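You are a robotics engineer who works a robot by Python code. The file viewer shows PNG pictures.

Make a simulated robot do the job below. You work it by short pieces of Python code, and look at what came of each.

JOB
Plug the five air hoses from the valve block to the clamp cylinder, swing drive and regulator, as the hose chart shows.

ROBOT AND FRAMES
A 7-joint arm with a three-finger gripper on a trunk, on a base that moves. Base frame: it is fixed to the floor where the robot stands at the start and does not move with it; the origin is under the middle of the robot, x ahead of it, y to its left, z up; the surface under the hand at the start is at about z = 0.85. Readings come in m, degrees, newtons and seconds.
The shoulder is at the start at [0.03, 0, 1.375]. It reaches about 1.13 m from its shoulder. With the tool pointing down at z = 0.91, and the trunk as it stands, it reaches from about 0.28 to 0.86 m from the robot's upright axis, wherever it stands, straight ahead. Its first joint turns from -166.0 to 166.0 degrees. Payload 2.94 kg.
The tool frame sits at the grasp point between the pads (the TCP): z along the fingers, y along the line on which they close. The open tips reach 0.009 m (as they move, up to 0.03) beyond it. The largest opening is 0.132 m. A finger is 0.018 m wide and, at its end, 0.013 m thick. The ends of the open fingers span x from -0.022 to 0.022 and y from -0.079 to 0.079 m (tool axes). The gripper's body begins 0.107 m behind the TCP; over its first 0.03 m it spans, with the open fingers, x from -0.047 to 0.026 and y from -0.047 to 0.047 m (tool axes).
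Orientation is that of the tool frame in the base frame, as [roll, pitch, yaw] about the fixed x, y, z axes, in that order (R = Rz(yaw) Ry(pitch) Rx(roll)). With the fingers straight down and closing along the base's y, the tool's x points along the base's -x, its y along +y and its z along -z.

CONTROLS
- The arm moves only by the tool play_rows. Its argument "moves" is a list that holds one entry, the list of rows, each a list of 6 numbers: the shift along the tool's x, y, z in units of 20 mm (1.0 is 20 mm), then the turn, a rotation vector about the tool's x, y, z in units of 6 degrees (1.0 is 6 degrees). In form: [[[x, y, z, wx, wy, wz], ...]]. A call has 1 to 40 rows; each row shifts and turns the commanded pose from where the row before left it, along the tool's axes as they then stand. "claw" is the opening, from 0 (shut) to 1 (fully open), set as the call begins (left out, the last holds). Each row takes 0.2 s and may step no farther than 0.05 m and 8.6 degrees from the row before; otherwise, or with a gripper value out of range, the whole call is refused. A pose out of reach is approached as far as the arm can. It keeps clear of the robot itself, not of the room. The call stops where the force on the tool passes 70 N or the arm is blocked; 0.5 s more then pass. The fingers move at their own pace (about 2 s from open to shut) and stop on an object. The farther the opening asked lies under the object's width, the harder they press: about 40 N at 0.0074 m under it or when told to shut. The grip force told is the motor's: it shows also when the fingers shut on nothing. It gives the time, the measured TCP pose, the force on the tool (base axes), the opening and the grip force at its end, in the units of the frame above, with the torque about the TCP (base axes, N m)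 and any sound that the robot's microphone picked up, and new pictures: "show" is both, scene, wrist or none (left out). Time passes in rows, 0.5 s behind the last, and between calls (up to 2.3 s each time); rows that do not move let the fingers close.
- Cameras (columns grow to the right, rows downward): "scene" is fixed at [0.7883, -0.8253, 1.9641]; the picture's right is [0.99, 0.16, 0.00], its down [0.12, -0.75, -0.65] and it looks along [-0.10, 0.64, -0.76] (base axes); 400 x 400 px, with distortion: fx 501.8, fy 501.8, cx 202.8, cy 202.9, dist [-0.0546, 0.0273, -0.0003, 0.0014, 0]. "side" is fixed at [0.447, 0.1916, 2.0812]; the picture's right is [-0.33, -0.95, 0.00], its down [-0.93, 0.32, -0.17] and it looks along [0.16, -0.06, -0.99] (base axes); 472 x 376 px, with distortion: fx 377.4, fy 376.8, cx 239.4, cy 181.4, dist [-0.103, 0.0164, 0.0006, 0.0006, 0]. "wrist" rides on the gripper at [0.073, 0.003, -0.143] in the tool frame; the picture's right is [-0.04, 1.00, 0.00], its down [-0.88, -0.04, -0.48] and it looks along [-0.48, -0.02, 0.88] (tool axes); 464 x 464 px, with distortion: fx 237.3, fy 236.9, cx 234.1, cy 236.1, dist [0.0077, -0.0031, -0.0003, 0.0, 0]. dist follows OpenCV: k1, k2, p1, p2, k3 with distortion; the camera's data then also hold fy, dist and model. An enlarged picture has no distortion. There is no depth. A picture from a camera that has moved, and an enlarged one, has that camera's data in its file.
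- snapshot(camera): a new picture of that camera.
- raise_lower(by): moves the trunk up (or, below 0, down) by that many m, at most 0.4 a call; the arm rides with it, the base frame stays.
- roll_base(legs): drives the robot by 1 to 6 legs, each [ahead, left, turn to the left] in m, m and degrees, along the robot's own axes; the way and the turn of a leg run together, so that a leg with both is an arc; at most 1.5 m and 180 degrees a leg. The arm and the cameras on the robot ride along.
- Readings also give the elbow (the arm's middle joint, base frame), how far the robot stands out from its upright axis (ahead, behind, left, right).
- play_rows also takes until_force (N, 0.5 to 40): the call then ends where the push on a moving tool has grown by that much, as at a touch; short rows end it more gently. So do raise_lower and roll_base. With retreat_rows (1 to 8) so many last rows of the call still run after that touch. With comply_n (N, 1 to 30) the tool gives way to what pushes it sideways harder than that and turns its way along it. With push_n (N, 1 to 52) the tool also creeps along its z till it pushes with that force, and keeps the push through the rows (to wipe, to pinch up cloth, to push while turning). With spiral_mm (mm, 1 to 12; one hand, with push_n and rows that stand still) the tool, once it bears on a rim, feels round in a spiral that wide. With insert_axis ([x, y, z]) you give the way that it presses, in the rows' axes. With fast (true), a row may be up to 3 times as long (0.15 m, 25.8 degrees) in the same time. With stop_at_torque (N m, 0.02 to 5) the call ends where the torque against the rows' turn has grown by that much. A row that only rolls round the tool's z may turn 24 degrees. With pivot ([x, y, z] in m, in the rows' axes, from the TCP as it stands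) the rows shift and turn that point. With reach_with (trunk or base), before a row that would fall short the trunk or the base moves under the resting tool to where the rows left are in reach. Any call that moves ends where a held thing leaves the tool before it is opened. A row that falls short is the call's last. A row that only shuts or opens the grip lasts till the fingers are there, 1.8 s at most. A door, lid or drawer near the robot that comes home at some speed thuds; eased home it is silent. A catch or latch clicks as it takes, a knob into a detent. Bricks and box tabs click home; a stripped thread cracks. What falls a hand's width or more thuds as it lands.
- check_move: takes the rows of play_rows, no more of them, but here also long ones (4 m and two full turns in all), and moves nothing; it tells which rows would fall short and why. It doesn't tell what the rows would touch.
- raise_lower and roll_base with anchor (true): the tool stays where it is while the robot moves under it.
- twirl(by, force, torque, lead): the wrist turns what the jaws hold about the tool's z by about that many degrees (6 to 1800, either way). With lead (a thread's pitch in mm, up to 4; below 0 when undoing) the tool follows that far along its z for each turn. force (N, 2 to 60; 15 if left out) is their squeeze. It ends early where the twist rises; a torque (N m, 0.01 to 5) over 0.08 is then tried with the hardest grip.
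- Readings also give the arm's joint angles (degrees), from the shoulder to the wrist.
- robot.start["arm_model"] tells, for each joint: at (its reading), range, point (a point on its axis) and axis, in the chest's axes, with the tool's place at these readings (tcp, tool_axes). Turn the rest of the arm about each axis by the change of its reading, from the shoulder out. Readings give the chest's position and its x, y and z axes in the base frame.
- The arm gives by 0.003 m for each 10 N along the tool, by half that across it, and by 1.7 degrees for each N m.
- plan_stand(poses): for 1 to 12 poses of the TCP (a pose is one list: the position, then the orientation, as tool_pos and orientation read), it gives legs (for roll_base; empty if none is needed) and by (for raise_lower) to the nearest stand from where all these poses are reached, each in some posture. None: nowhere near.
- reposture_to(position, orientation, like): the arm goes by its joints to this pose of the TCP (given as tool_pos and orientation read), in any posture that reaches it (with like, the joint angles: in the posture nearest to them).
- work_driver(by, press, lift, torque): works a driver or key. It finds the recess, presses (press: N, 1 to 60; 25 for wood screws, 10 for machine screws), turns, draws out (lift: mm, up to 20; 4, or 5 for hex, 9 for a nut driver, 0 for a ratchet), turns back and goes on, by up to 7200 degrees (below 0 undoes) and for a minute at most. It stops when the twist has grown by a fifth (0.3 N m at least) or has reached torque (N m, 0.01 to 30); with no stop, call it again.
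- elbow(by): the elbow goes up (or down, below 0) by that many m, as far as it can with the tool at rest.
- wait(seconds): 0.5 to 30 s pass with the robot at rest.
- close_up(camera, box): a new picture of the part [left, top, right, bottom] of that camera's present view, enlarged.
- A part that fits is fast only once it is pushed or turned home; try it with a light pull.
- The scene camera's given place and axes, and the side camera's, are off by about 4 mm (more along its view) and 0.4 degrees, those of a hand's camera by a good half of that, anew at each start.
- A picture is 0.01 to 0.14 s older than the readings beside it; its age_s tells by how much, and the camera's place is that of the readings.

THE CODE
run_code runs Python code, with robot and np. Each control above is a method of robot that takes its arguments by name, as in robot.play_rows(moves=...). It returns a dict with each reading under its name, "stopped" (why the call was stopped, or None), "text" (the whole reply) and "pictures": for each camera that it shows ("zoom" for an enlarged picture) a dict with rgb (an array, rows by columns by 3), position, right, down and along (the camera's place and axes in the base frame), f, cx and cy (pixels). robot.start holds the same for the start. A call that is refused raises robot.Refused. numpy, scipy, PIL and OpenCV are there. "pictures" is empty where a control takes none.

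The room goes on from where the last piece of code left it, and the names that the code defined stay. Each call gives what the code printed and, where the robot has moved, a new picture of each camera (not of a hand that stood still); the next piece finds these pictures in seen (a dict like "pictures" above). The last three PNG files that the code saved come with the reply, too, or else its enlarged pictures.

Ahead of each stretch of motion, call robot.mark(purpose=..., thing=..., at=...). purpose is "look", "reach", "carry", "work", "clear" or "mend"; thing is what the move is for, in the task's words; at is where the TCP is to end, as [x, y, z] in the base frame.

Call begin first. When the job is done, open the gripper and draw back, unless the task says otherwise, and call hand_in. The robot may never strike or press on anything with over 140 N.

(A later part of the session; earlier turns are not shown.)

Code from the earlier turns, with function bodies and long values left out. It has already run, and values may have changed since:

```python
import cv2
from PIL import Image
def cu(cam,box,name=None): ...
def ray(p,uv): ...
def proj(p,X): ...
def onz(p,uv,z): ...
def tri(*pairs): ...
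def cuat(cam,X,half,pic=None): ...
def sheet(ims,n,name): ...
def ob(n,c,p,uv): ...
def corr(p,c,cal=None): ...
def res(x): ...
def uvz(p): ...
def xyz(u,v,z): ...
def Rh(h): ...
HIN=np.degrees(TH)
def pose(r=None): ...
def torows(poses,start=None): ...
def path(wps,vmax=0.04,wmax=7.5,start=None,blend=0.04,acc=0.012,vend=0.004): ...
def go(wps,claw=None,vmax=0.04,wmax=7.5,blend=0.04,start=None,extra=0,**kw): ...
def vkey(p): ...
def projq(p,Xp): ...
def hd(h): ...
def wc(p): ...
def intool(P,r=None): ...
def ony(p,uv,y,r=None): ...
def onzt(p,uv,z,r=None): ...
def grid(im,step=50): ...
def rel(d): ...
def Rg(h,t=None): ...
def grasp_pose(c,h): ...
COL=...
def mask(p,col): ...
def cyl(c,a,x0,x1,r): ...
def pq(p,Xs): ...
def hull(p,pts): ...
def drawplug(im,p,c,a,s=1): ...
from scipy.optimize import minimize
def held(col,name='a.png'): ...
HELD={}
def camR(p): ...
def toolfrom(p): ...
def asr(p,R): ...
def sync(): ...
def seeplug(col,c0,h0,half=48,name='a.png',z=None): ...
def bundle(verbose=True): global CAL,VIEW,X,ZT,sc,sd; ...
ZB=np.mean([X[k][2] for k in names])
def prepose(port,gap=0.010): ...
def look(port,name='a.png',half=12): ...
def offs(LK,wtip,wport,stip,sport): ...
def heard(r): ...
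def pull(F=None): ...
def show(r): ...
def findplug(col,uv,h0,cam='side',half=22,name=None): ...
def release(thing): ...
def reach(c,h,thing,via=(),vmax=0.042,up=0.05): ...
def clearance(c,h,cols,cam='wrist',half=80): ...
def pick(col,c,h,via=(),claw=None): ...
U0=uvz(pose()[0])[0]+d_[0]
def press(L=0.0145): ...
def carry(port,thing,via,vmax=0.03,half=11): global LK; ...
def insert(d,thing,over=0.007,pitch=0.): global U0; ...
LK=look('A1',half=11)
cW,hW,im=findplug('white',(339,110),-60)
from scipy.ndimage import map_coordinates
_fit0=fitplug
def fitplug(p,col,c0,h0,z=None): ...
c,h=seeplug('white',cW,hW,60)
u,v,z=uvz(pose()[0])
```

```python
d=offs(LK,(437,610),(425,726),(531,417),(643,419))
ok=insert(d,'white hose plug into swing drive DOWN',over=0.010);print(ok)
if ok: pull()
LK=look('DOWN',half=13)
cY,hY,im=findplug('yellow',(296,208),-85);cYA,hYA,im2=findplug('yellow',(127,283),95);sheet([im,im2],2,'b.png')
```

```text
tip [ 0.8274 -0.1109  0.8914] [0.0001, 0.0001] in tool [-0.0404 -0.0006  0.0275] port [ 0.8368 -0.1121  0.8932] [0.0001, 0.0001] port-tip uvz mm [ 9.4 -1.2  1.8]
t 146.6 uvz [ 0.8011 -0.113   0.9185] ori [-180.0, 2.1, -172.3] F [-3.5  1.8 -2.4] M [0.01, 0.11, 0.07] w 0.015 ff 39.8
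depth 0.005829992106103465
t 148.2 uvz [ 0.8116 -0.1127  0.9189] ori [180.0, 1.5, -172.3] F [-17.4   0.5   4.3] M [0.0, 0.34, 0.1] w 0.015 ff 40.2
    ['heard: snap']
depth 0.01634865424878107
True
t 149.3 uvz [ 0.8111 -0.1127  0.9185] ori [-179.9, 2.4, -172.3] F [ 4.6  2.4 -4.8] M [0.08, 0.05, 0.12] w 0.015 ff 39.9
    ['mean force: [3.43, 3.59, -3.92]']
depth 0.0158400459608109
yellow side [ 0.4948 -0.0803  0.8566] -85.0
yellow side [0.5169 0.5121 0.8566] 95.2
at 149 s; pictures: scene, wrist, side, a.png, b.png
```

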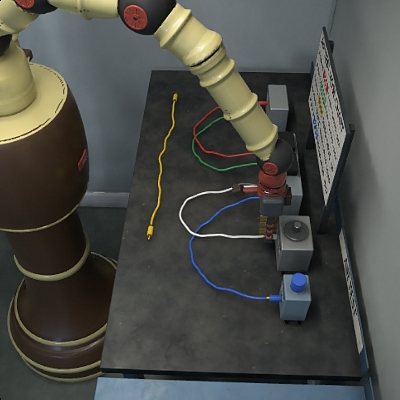

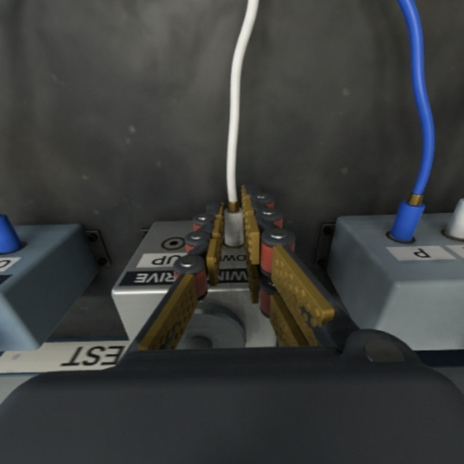

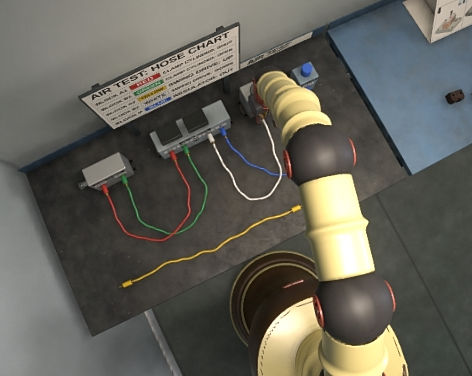

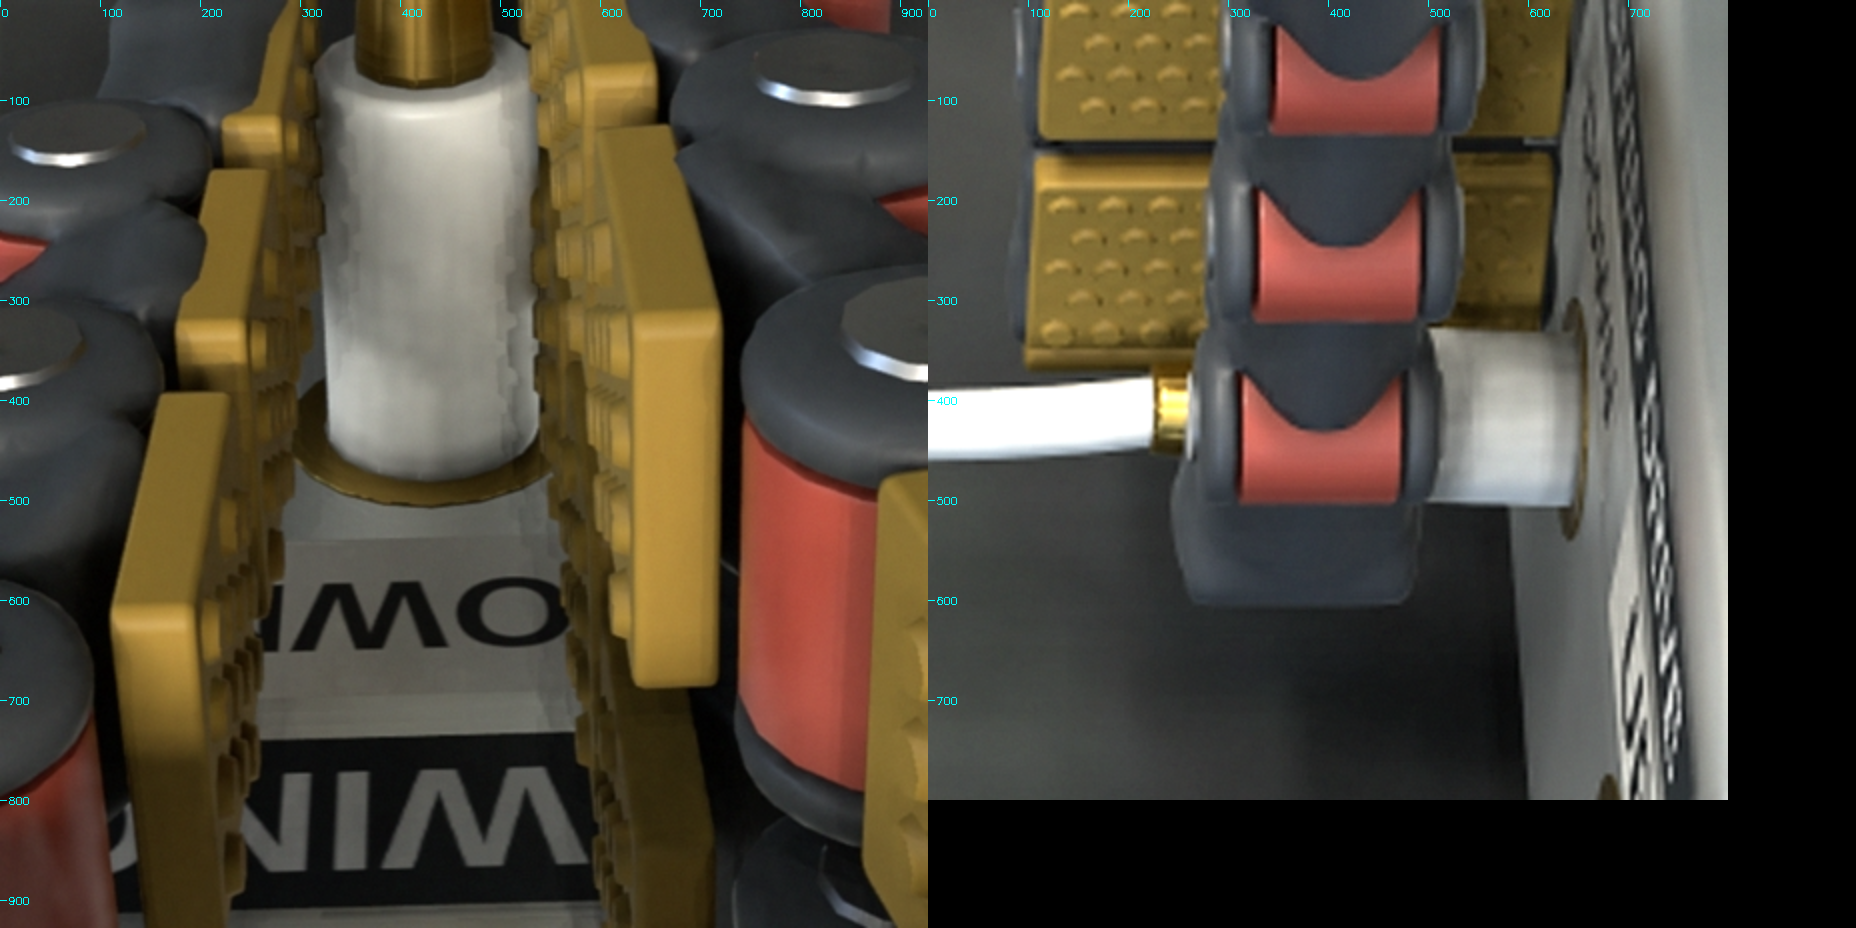

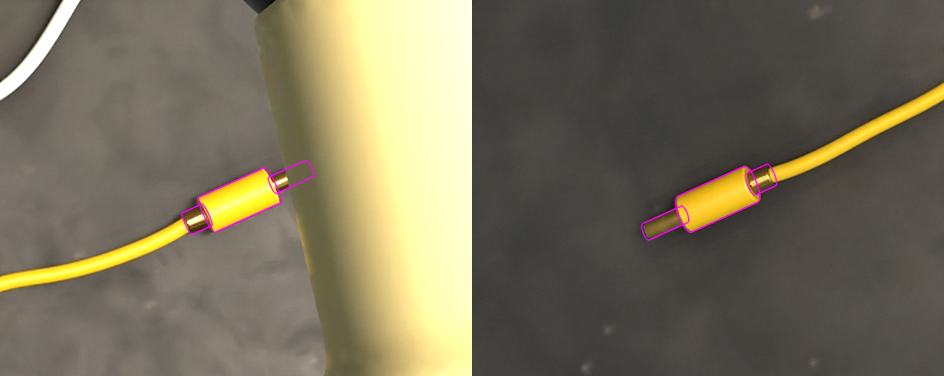

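```python
release('white hose plug in DOWN')
r=reach(cY,hY,'yellow hose, right plug')
c,h=seeplug('yellow',cY,hY,60)
```

```text
t 150.9 uvz [ 0.8116 -0.1128  0.9188] ori [-180.0, 2.4, -172.2] F [ 0.1 -0.4  0.1] M [0.02, 0.01, 0.0] w 0.0273 ff 0.0
    ['mean force: [-0.44, -0.02, -0.14]']
t 155.0 uvz [ 0.4943 -0.0676  0.904 ] ori [179.7, 2.9, 94.4] F [ 0.  -1.3 -0.1] M [-0.01, 0.0, 0.01] w 0.0273 ff 0.0
Traceback (most recent call last):
  File "code63", line 4, in <module>
    c,h=seeplug('yellow',cY,hY,60)
        ~~~~~~~^^^^^^^^^^^^^^^^^^^
  File "code29", line 10, in seeplug
    p=corr(cuat('wrist',c0,half,Wn),'wrist');c,h,im=fitplug(p,col,c0,h0,z)
                                                    ~~~~~~~^^^^^^^^^^^^^^^
  File "code59", line 6, in fitplug
    c1,h1,_=_fit0(p,col,c0,h0,z)
            ~~~~~^^^^^^^^^^^^^^^
  File "code24", line 29, in fitplug
    i=1+np.argmin(np.linalg.norm(ce[1:]-uv,axis=1));c1=onz(p,ce[i],z)
        ~~~~~~~~~^^^^^^^^^^^^^^^^^^^^^^^^^^^^^^^^^^
ValueError: attempt to get argmin of an empty sequence
at 155 s; pictures: scene, wrist, side, 365_zoom.png
```

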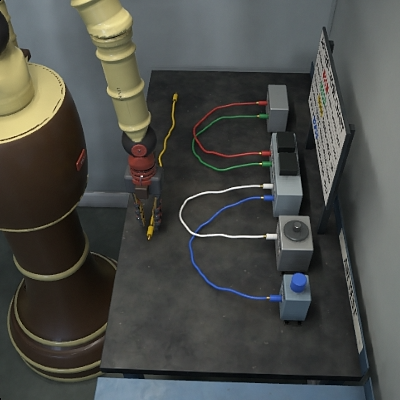

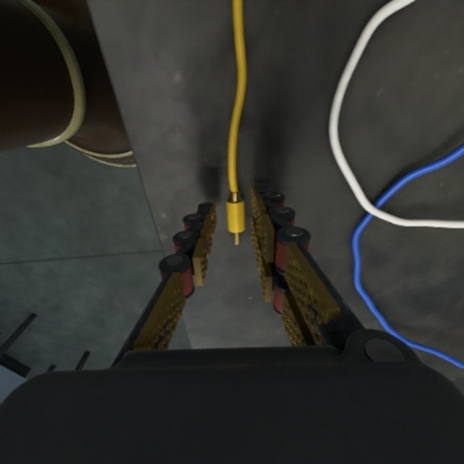

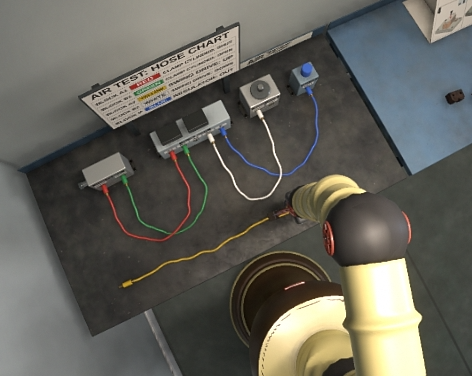

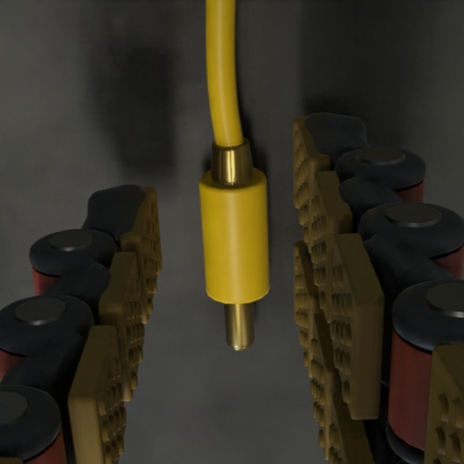

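```python
COL['yellow']=lambda h,s,v:(h>20)&(h<33)&(s>110)&(v>105)
c,h=seeplug('yellow',cY,hY,60,'c.png')
if np.linalg.norm(c-cY)<0.003 and abs(h-hY)<3:
    _held=held
    def held(col,name='a.png'):
        Image.fromarray(cv2.resize(cv2.convertScaleAbs(cu('wrist',[189,184,279,274])['rgb'],alpha=1.3),None,fx=1.5,fy=1.5)).save(name);HELD['c']=np.array([-0.0102,0,0.0252])
    pick('yellow',c,h)
```

```text
yellow plug uvz [ 0.4953 -0.0808  0.8566] h -84.8 in tool [-0.0102  0.0013  0.0489] moved [ 0.5 -0.5  0. ] tcp [ 0.4941 -0.068   0.9049]
t 155.9 uvz [ 0.4964 -0.0694  0.8793] ori [-179.4, 2.4, 95.5] F [-0.1  0.2  0.2] M [0.02, 0.01, 0.0] w 0.0273 ff 0.0
yellow plug uvz [ 0.4941 -0.0811  0.8566] h -84.9 in tool [-0.0098  0.0003  0.0247] moved [-1.2 -0.4  0. ] tcp [ 0.4942 -0.0703  0.8808]
err [ 0.0001  0.0003 -0.0005]
t 157.1 uvz [ 0.4966 -0.0696  0.8797] ori [-179.5, 2.6, 95.5] F [-0.2  0.2  1.1] M [-0.05, 0.01, -0.02] w 0.015 ff 39.8
    ['mean force: [-0.21, 0.06, 0.62]']
at 157 s; pictures: scene, wrist, side, c.png, b.png, a.png
```

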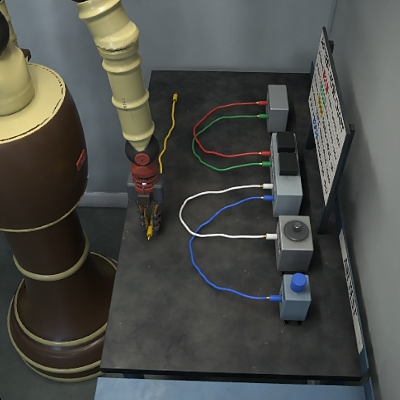

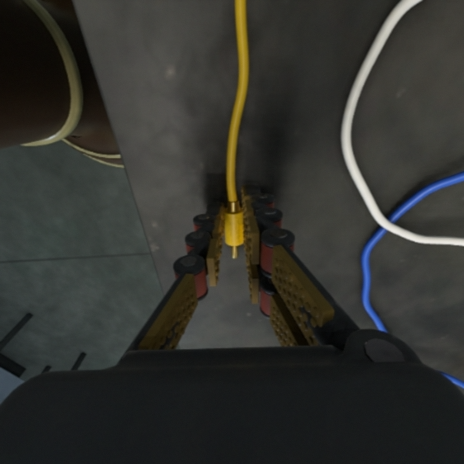

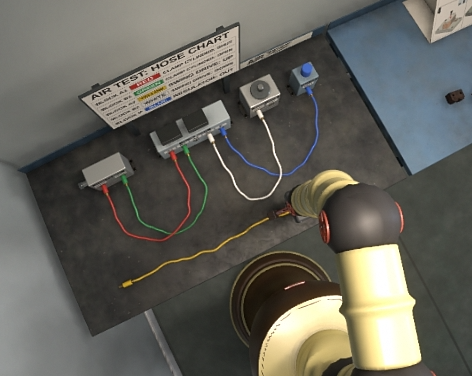

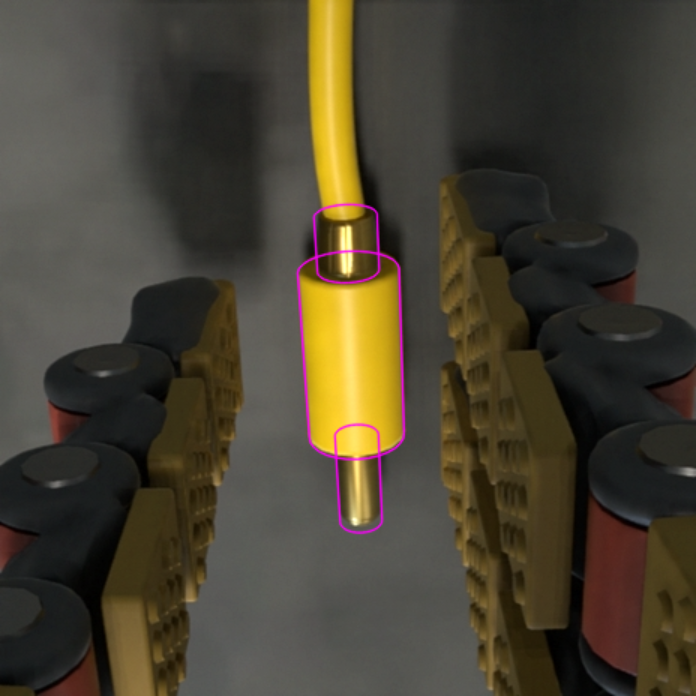

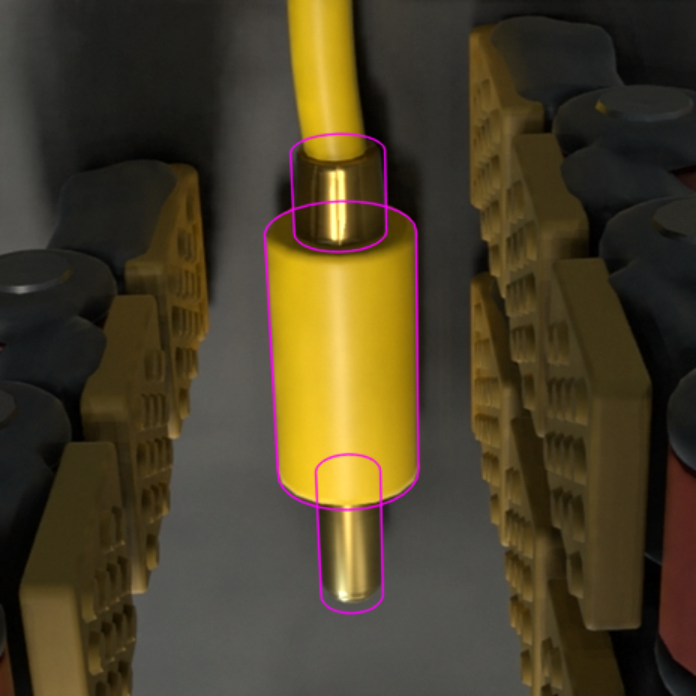

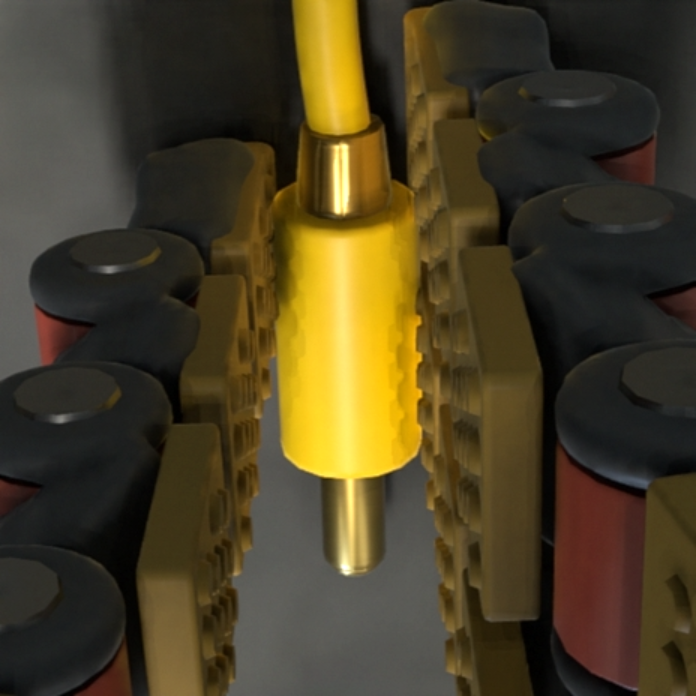

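```python
HELD['c']=np.array([-0.0096,0,0.0248])
u,v,z=uvz(pose()[0])
carry('UP','yellow hose to swing drive UP',[(u+.005,v-.02,z+.055,-82),(.58,-.17,.985,-50),(.70,-.175,.98,-10),(.765,-.164,.955,HIN)],half=13)
```

```text
t 161.4 uvz [ 0.7882 -0.1632  0.9173] ori [179.7, 2.8, -172.9] F [-0.8 -0.4  0.2] M [0.02, 0.02, -0.01] w 0.015 ff 39.6
at 161 s; pictures: scene, wrist, side, a.png
```

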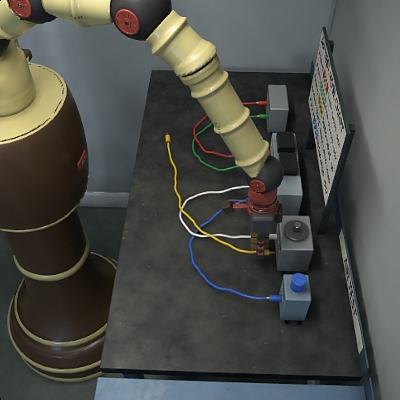

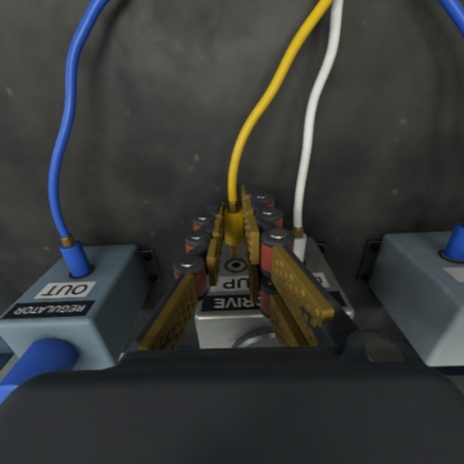

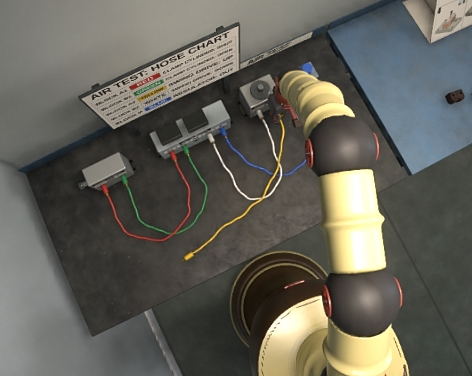

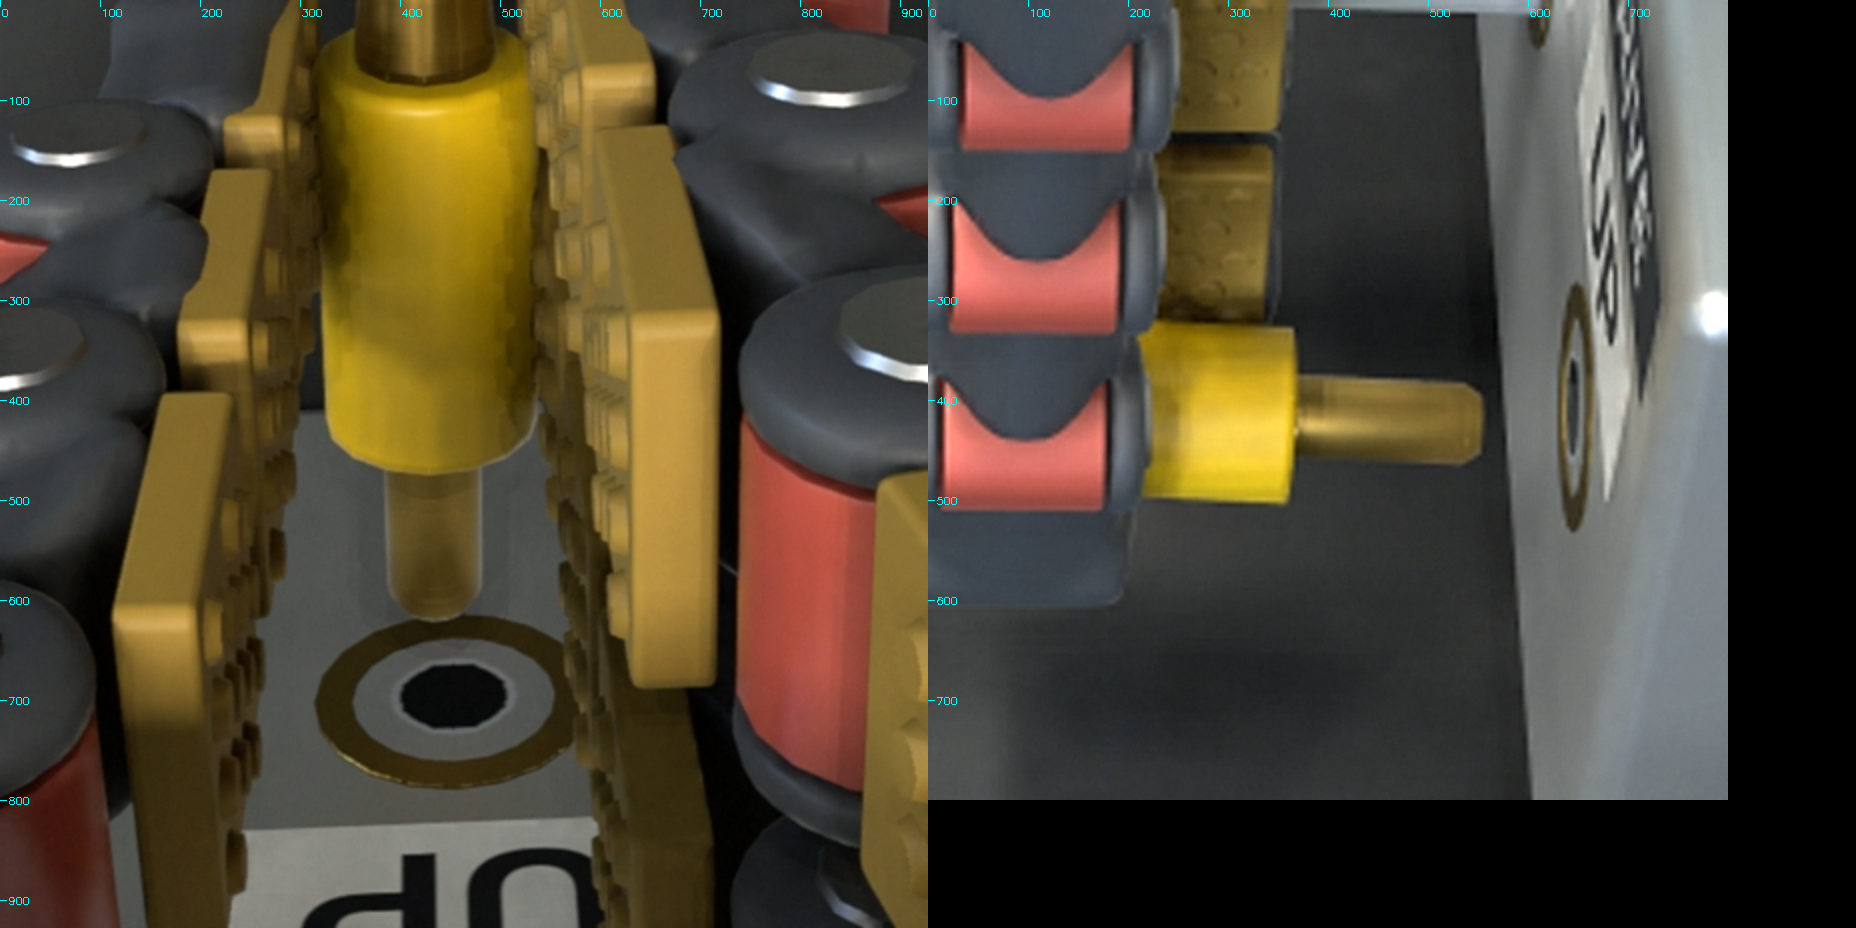

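```python
d=offs(LK,(435,605),(453,696),(555,425),(647,408))
ok=insert(d,'yellow hose plug into swing drive UP',over=0.010);print(ok)
if ok: pull()
LK=look('UP',half=13)
s=robot.snapshot(camera='side')['pictures']['side']
```

```text
tip [ 0.8286 -0.1653  0.8936] [0.001, 0.001] in tool [-0.0401 -0.0002  0.0265] port [ 0.8362 -0.1642  0.8948] [0.0011, 0.0011] port-tip uvz mm [7.6 1.1 1.2]
t 162.7 uvz [ 0.801  -0.163   0.9189] ori [179.7, 2.7, -173.1] F [-5.1 -1.7  2.4] M [-0.08, 0.03, -0.05] w 0.015 ff 39.6
depth 0.006143168846294622
t 164.3 uvz [ 0.809  -0.1632  0.9166] ori [179.7, 0.9, -173.1] F [-27.8  -3.4   6.2] M [-0.11, 0.58, -0.08] w 0.015 ff 39.8
depth 0.014180251041982839
False
at 164 s; pictures: scene, wrist, side, a.png
```

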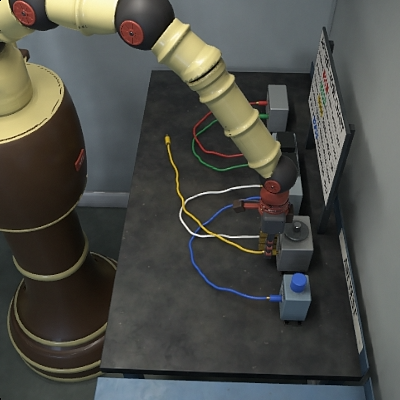

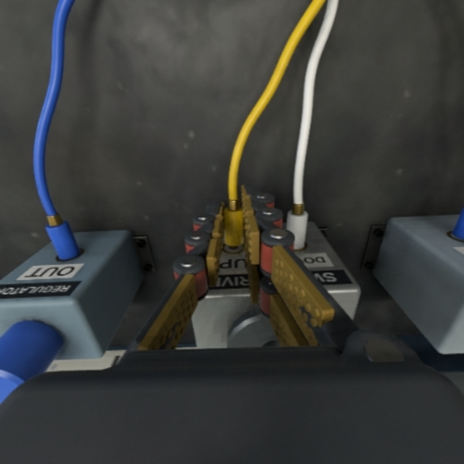

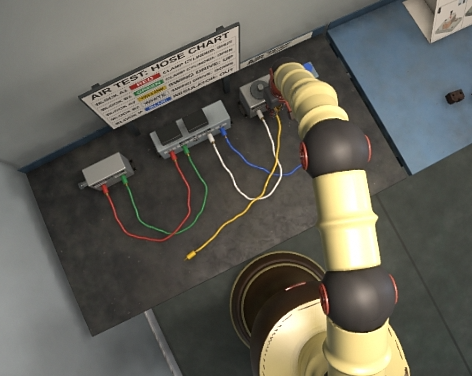

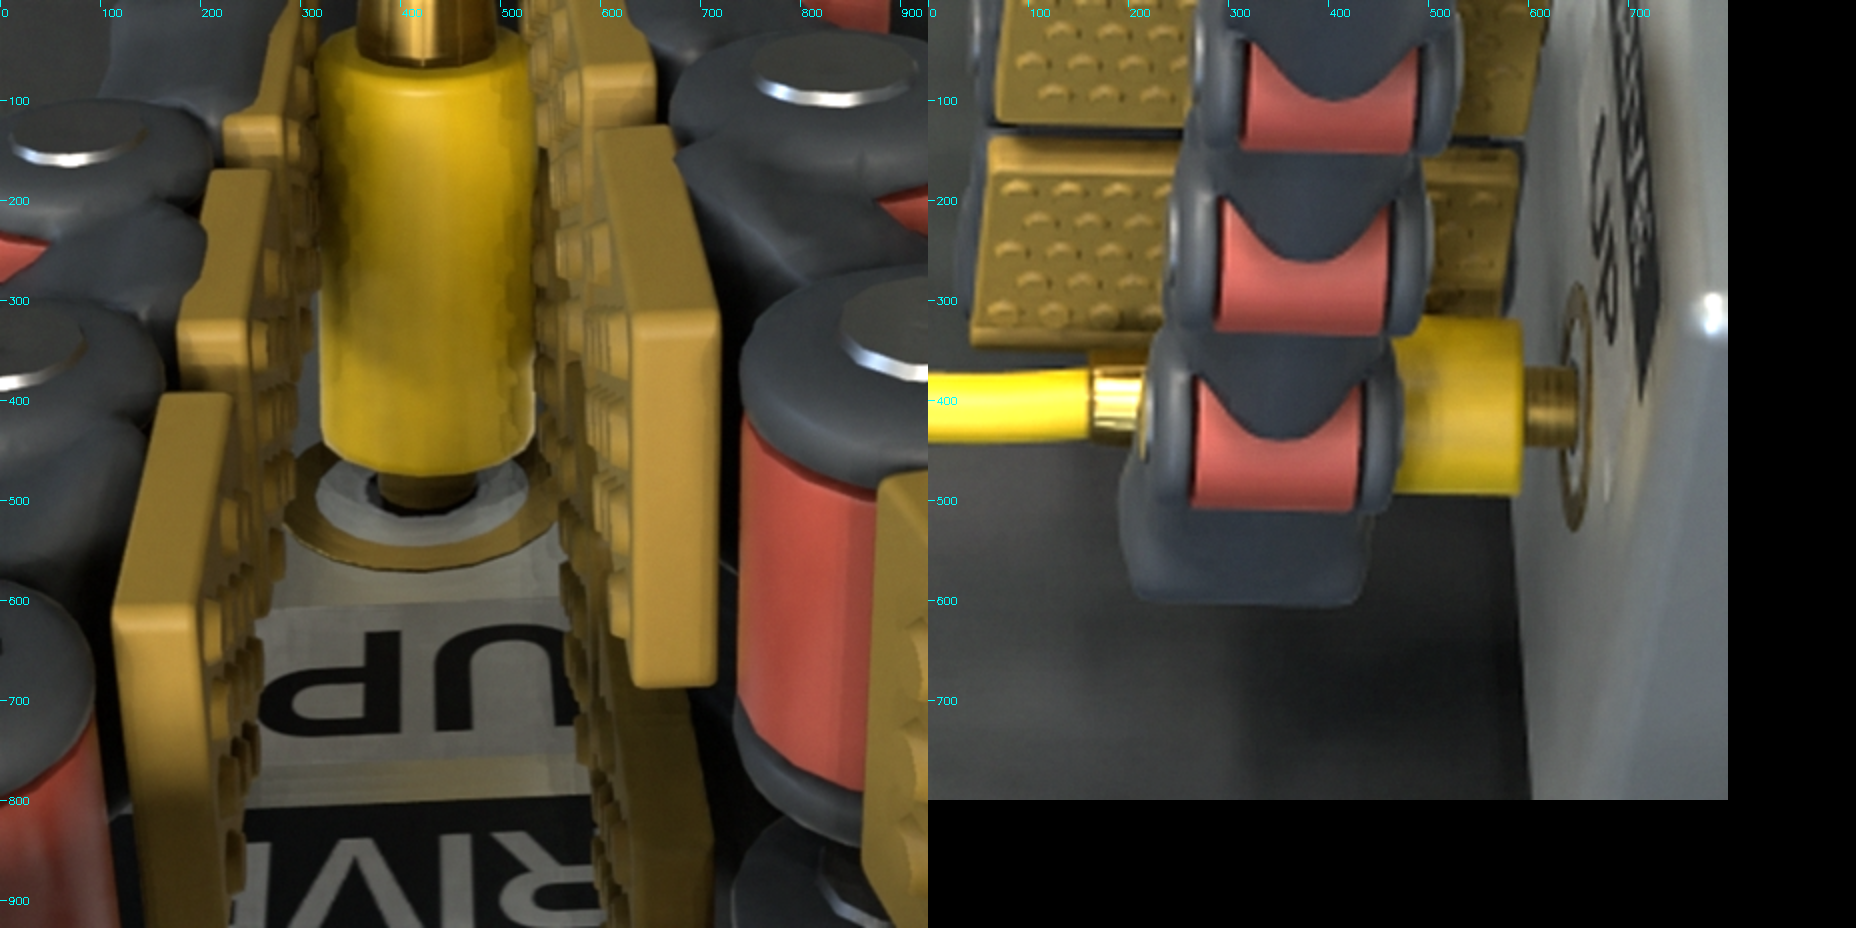

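```python
r=show(robot.play_rows(moves=[[rel(xyz(.001,-.0005,.0012))]*2+[rel(xyz(.001,0,.0002))]*2+[[0]*6]*2],until_force=14));print('depth',uvz(pose()[0])[0]-U0)
ok=heard(r)
if ok: pull()
LK=look('UP',half=13)
```

```text
t 165.7 uvz [ 0.8115 -0.1622  0.9164] ori [179.6, 0.4, -172.9] F [-28.9  -3.8   0.6] M [-0.19, 0.79, 0.02] w 0.015 ff 39.9
    ['mean force: [-27.68, -7.53, 1.19]']
depth 0.016724737496367603
at 166 s; pictures: scene, wrist, side, a.png
```

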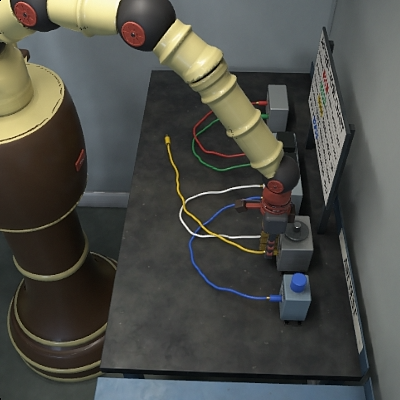

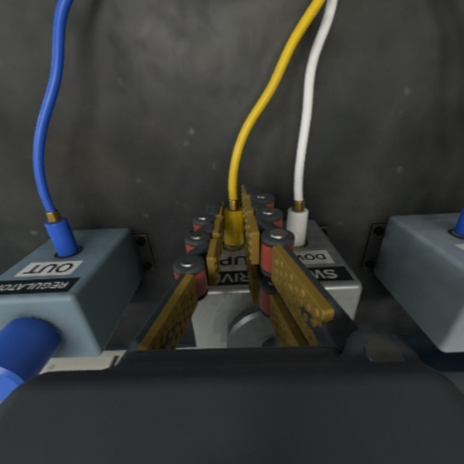

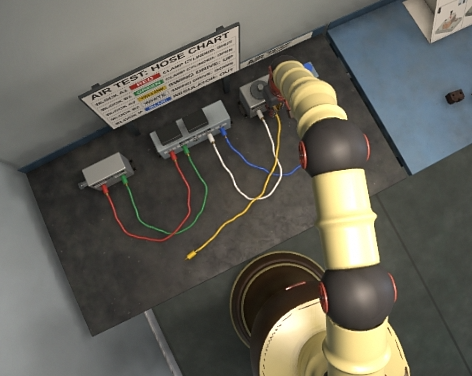

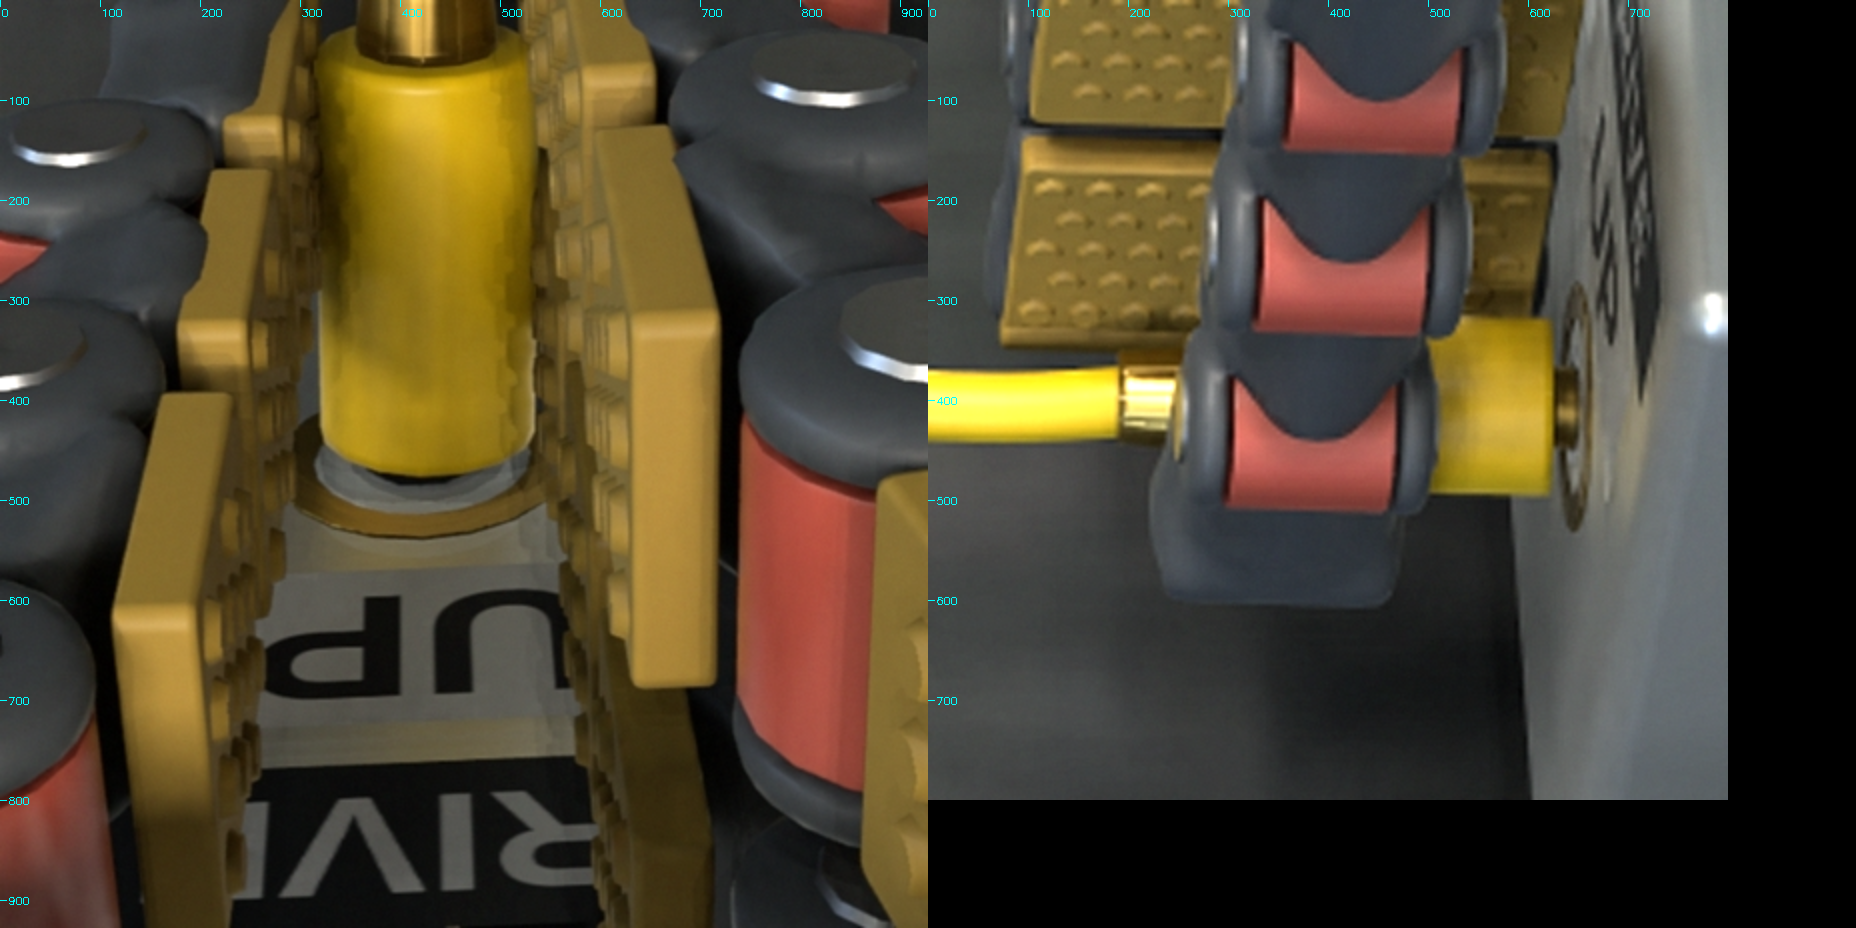

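```python
rows=[rel(xyz(.0016,-.0002,.0002)) for i in range(4)]
for a in rows: a[4]=-0.25/6
r=show(robot.play_rows(moves=[rows+[[0]*6]*2],until_force=14,pivot=[-0.024,0,0.025]));print('depth',uvz(pose()[0])[0]-U0)
ok=heard(r)
if ok: pull()
LK=look('UP',half=13)
```

```text
t 167.1 uvz [ 0.8132 -0.161   0.9165] ori [179.6, 0.4, -172.8] F [-36.1  -3.4   5.7] M [-0.17, 0.9, 0.09] w 0.015 ff 40.3
    ['mean force: [-35.02, -7.44, 4.4]', 'heard: snap']
depth 0.01838895667654772
t 168.3 uvz [ 0.8108 -0.1629  0.918 ] ori [180.0, 3.4, -172.9] F [ 2.6 -1.  -6. ] M [-0.01, 0.13, 0.05] w 0.015 ff 39.9
    ['mean force: [0.25, -1.6, -5.51]']
depth 0.016028854700745665
at 168 s; pictures: scene, wrist, side, a.png
```

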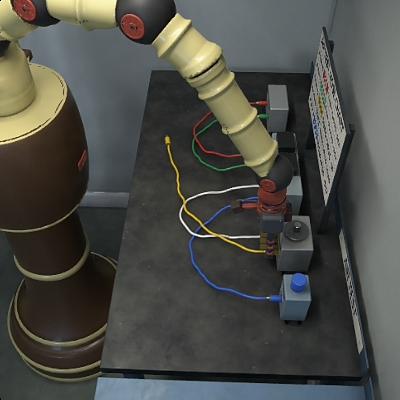

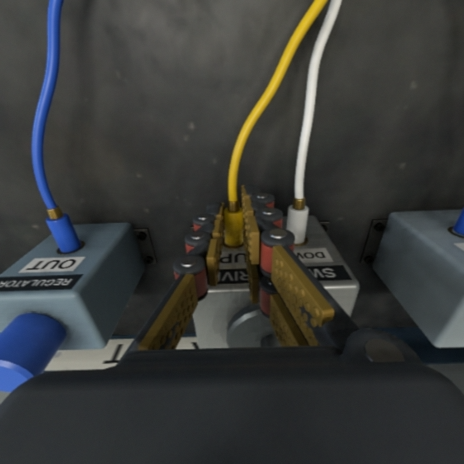

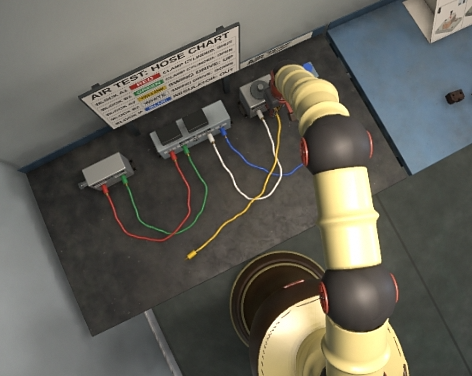

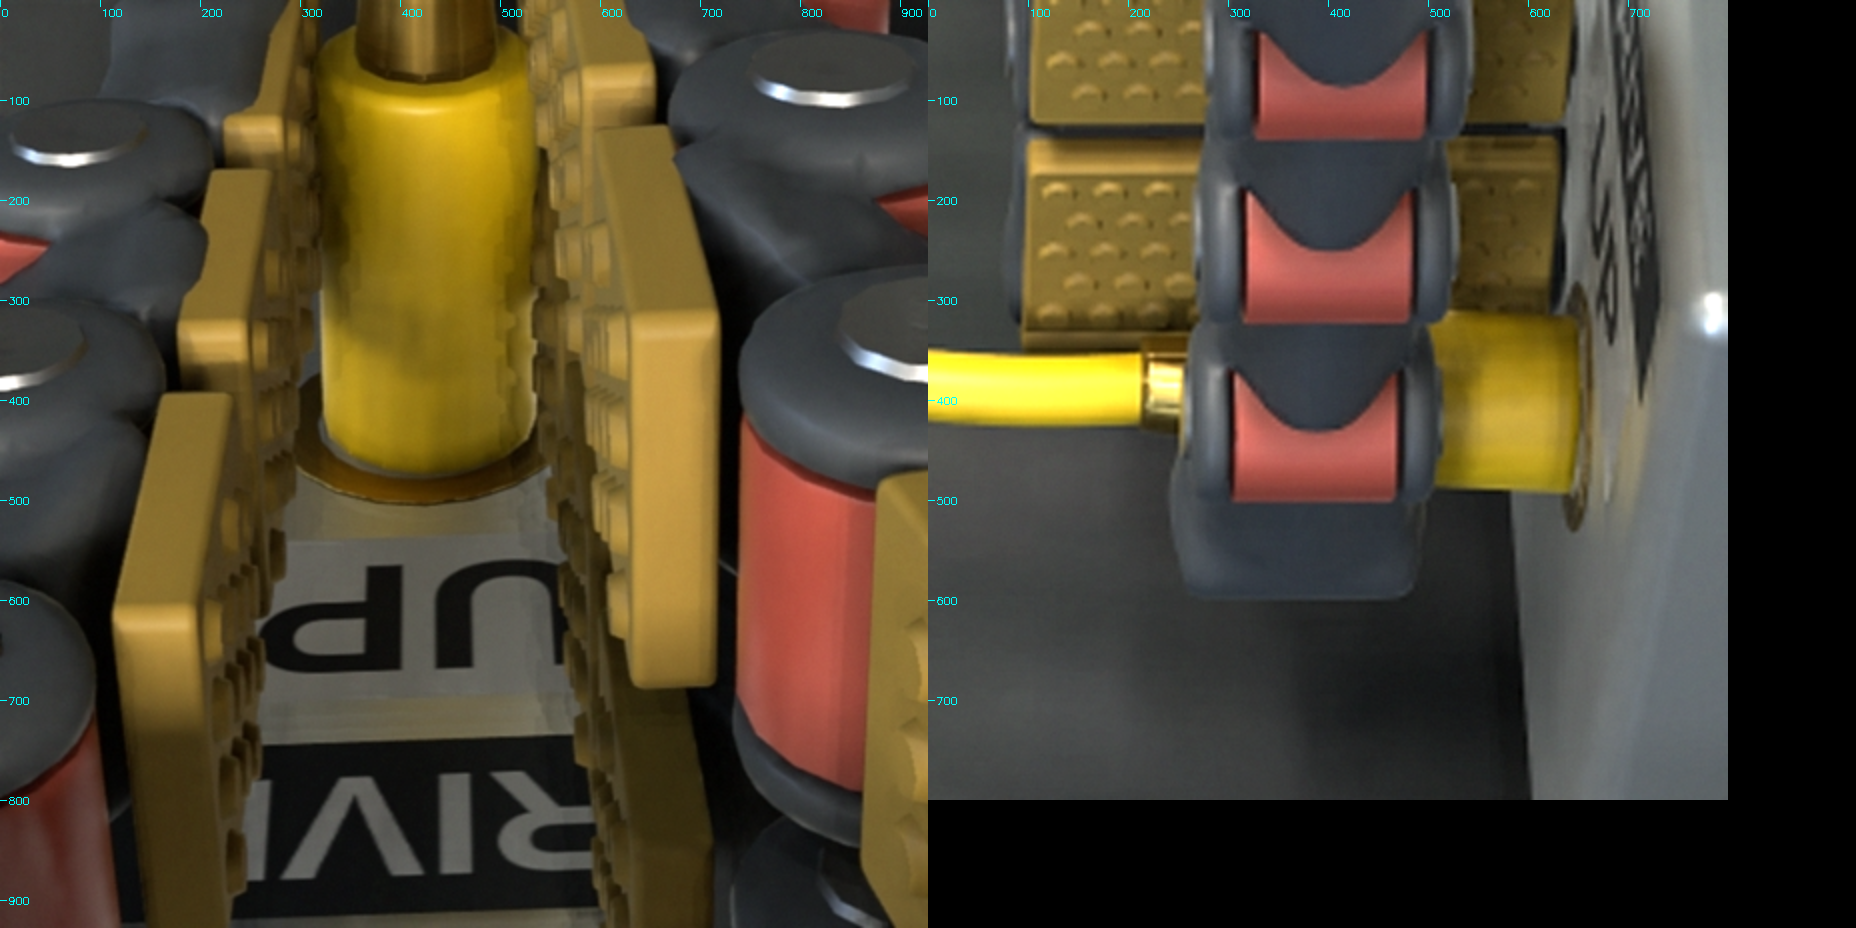

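```python
r=show(robot.play_rows(moves=[[rel(xyz(-.0015,0,-.0005))]*2+[[0]*6]*2]));dep=uvz(pose()[0])[0]-U0;print(dep)
cYA,hYA,im=findplug('yellow',(191,255),110);sheet([im],1,'b.png')
if dep>0.014 and uvz(np.array(r['wrist_force']))[0]>3:
    release('yellow hose plug in UP')
    r=reach(cYA,hYA,'yellow hose, left plug')
    c,h=seeplug('yellow',cYA,hYA,60)
```

```text
t 169.2 uvz [ 0.8105 -0.1625  0.9182] ori [-179.9, 4.0, -172.9] F [ 8.8 -1.  -5.7] M [0.01, -0.04, 0.03] w 0.015 ff 39.8
    ['mean force: [8.95, 0.54, -5.56]']
0.015682358317469336
yellow side [0.5104 0.2864 0.8566] 108.9
t 171.1 uvz [ 0.8118 -0.1633  0.9174] ori [-179.9, 3.9, -172.9] F [ 0.7  0.4 -0.3] M [0.03, 0.02, 0.03] w 0.0284 ff 0.1
    ['mean force: [0.19, -0.58, -0.28]']
t 175.4 uvz [0.5082 0.2769 0.9095] ori [179.5, 2.5, -71.4] F [ 0.4 -0.5 -0.6] M [0.04, 0.0, -0.01] w 0.0284 ff 0.1
yellow plug uvz [0.5102 0.2867 0.8566] h 108.8 in tool [-0.0062 -0.0059  0.0553] moved [-0.2  0.3  0. ] tcp [0.5068 0.2772 0.9117]
at 175 s; pictures: scene, wrist, side, b.png, a.png
```

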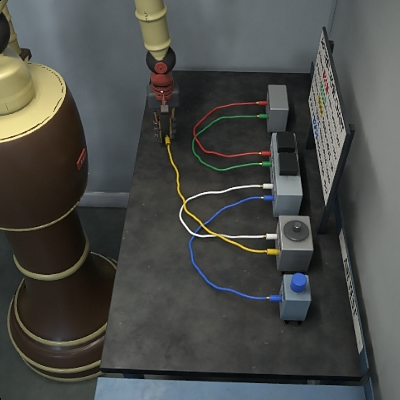

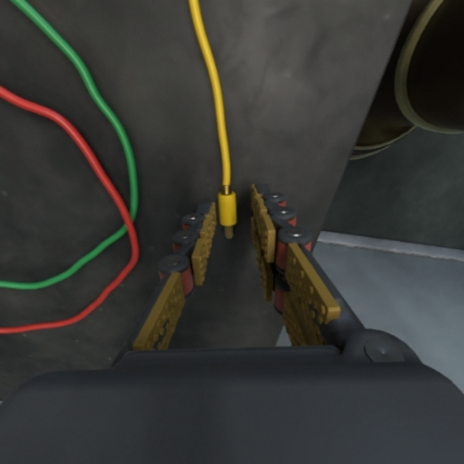

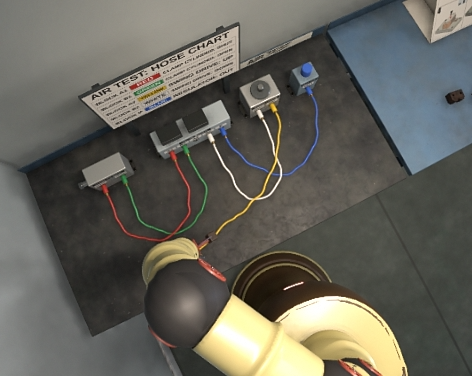

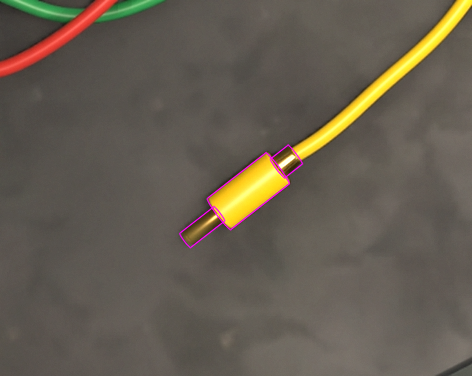

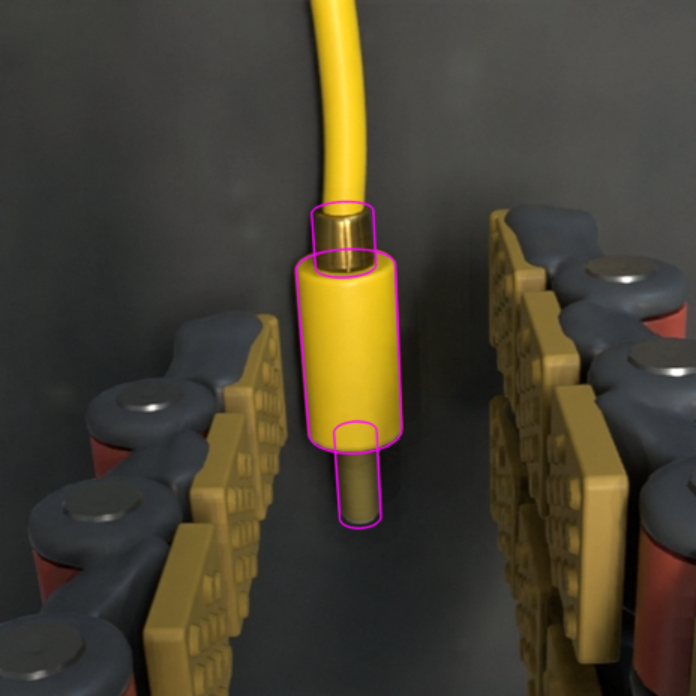

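```python
pick('yellow',c,h,via=[(0,0,.018)])
```

```text
t 176.5 uvz [0.5141 0.2754 0.8798] ori [179.7, 2.2, -70.9] F [-0.6  0.6 10.7] M [-0.24, 0.13, -0.05] w 0.0284 ff 0.4
yellow plug uvz [0.5107 0.2869 0.8566] h 109.0 in tool [-0.0096  0.0003  0.0249] moved [0.5 0.2 0. ] tcp [0.5134 0.2767 0.8811]
err [ 0.0003  0.0003 -0.0003]
t 177.8 uvz [0.512  0.2735 0.8793] ori [179.6, 2.4, -71.1] F [-6.  -0.2 10. ] M [-0.26, 0.17, -0.08] w 0.0146 ff 39.6
    ['mean force: [-5.19, 0.03, 11.89]']
at 178 s; pictures: scene, wrist, side, b.png, a.png
```

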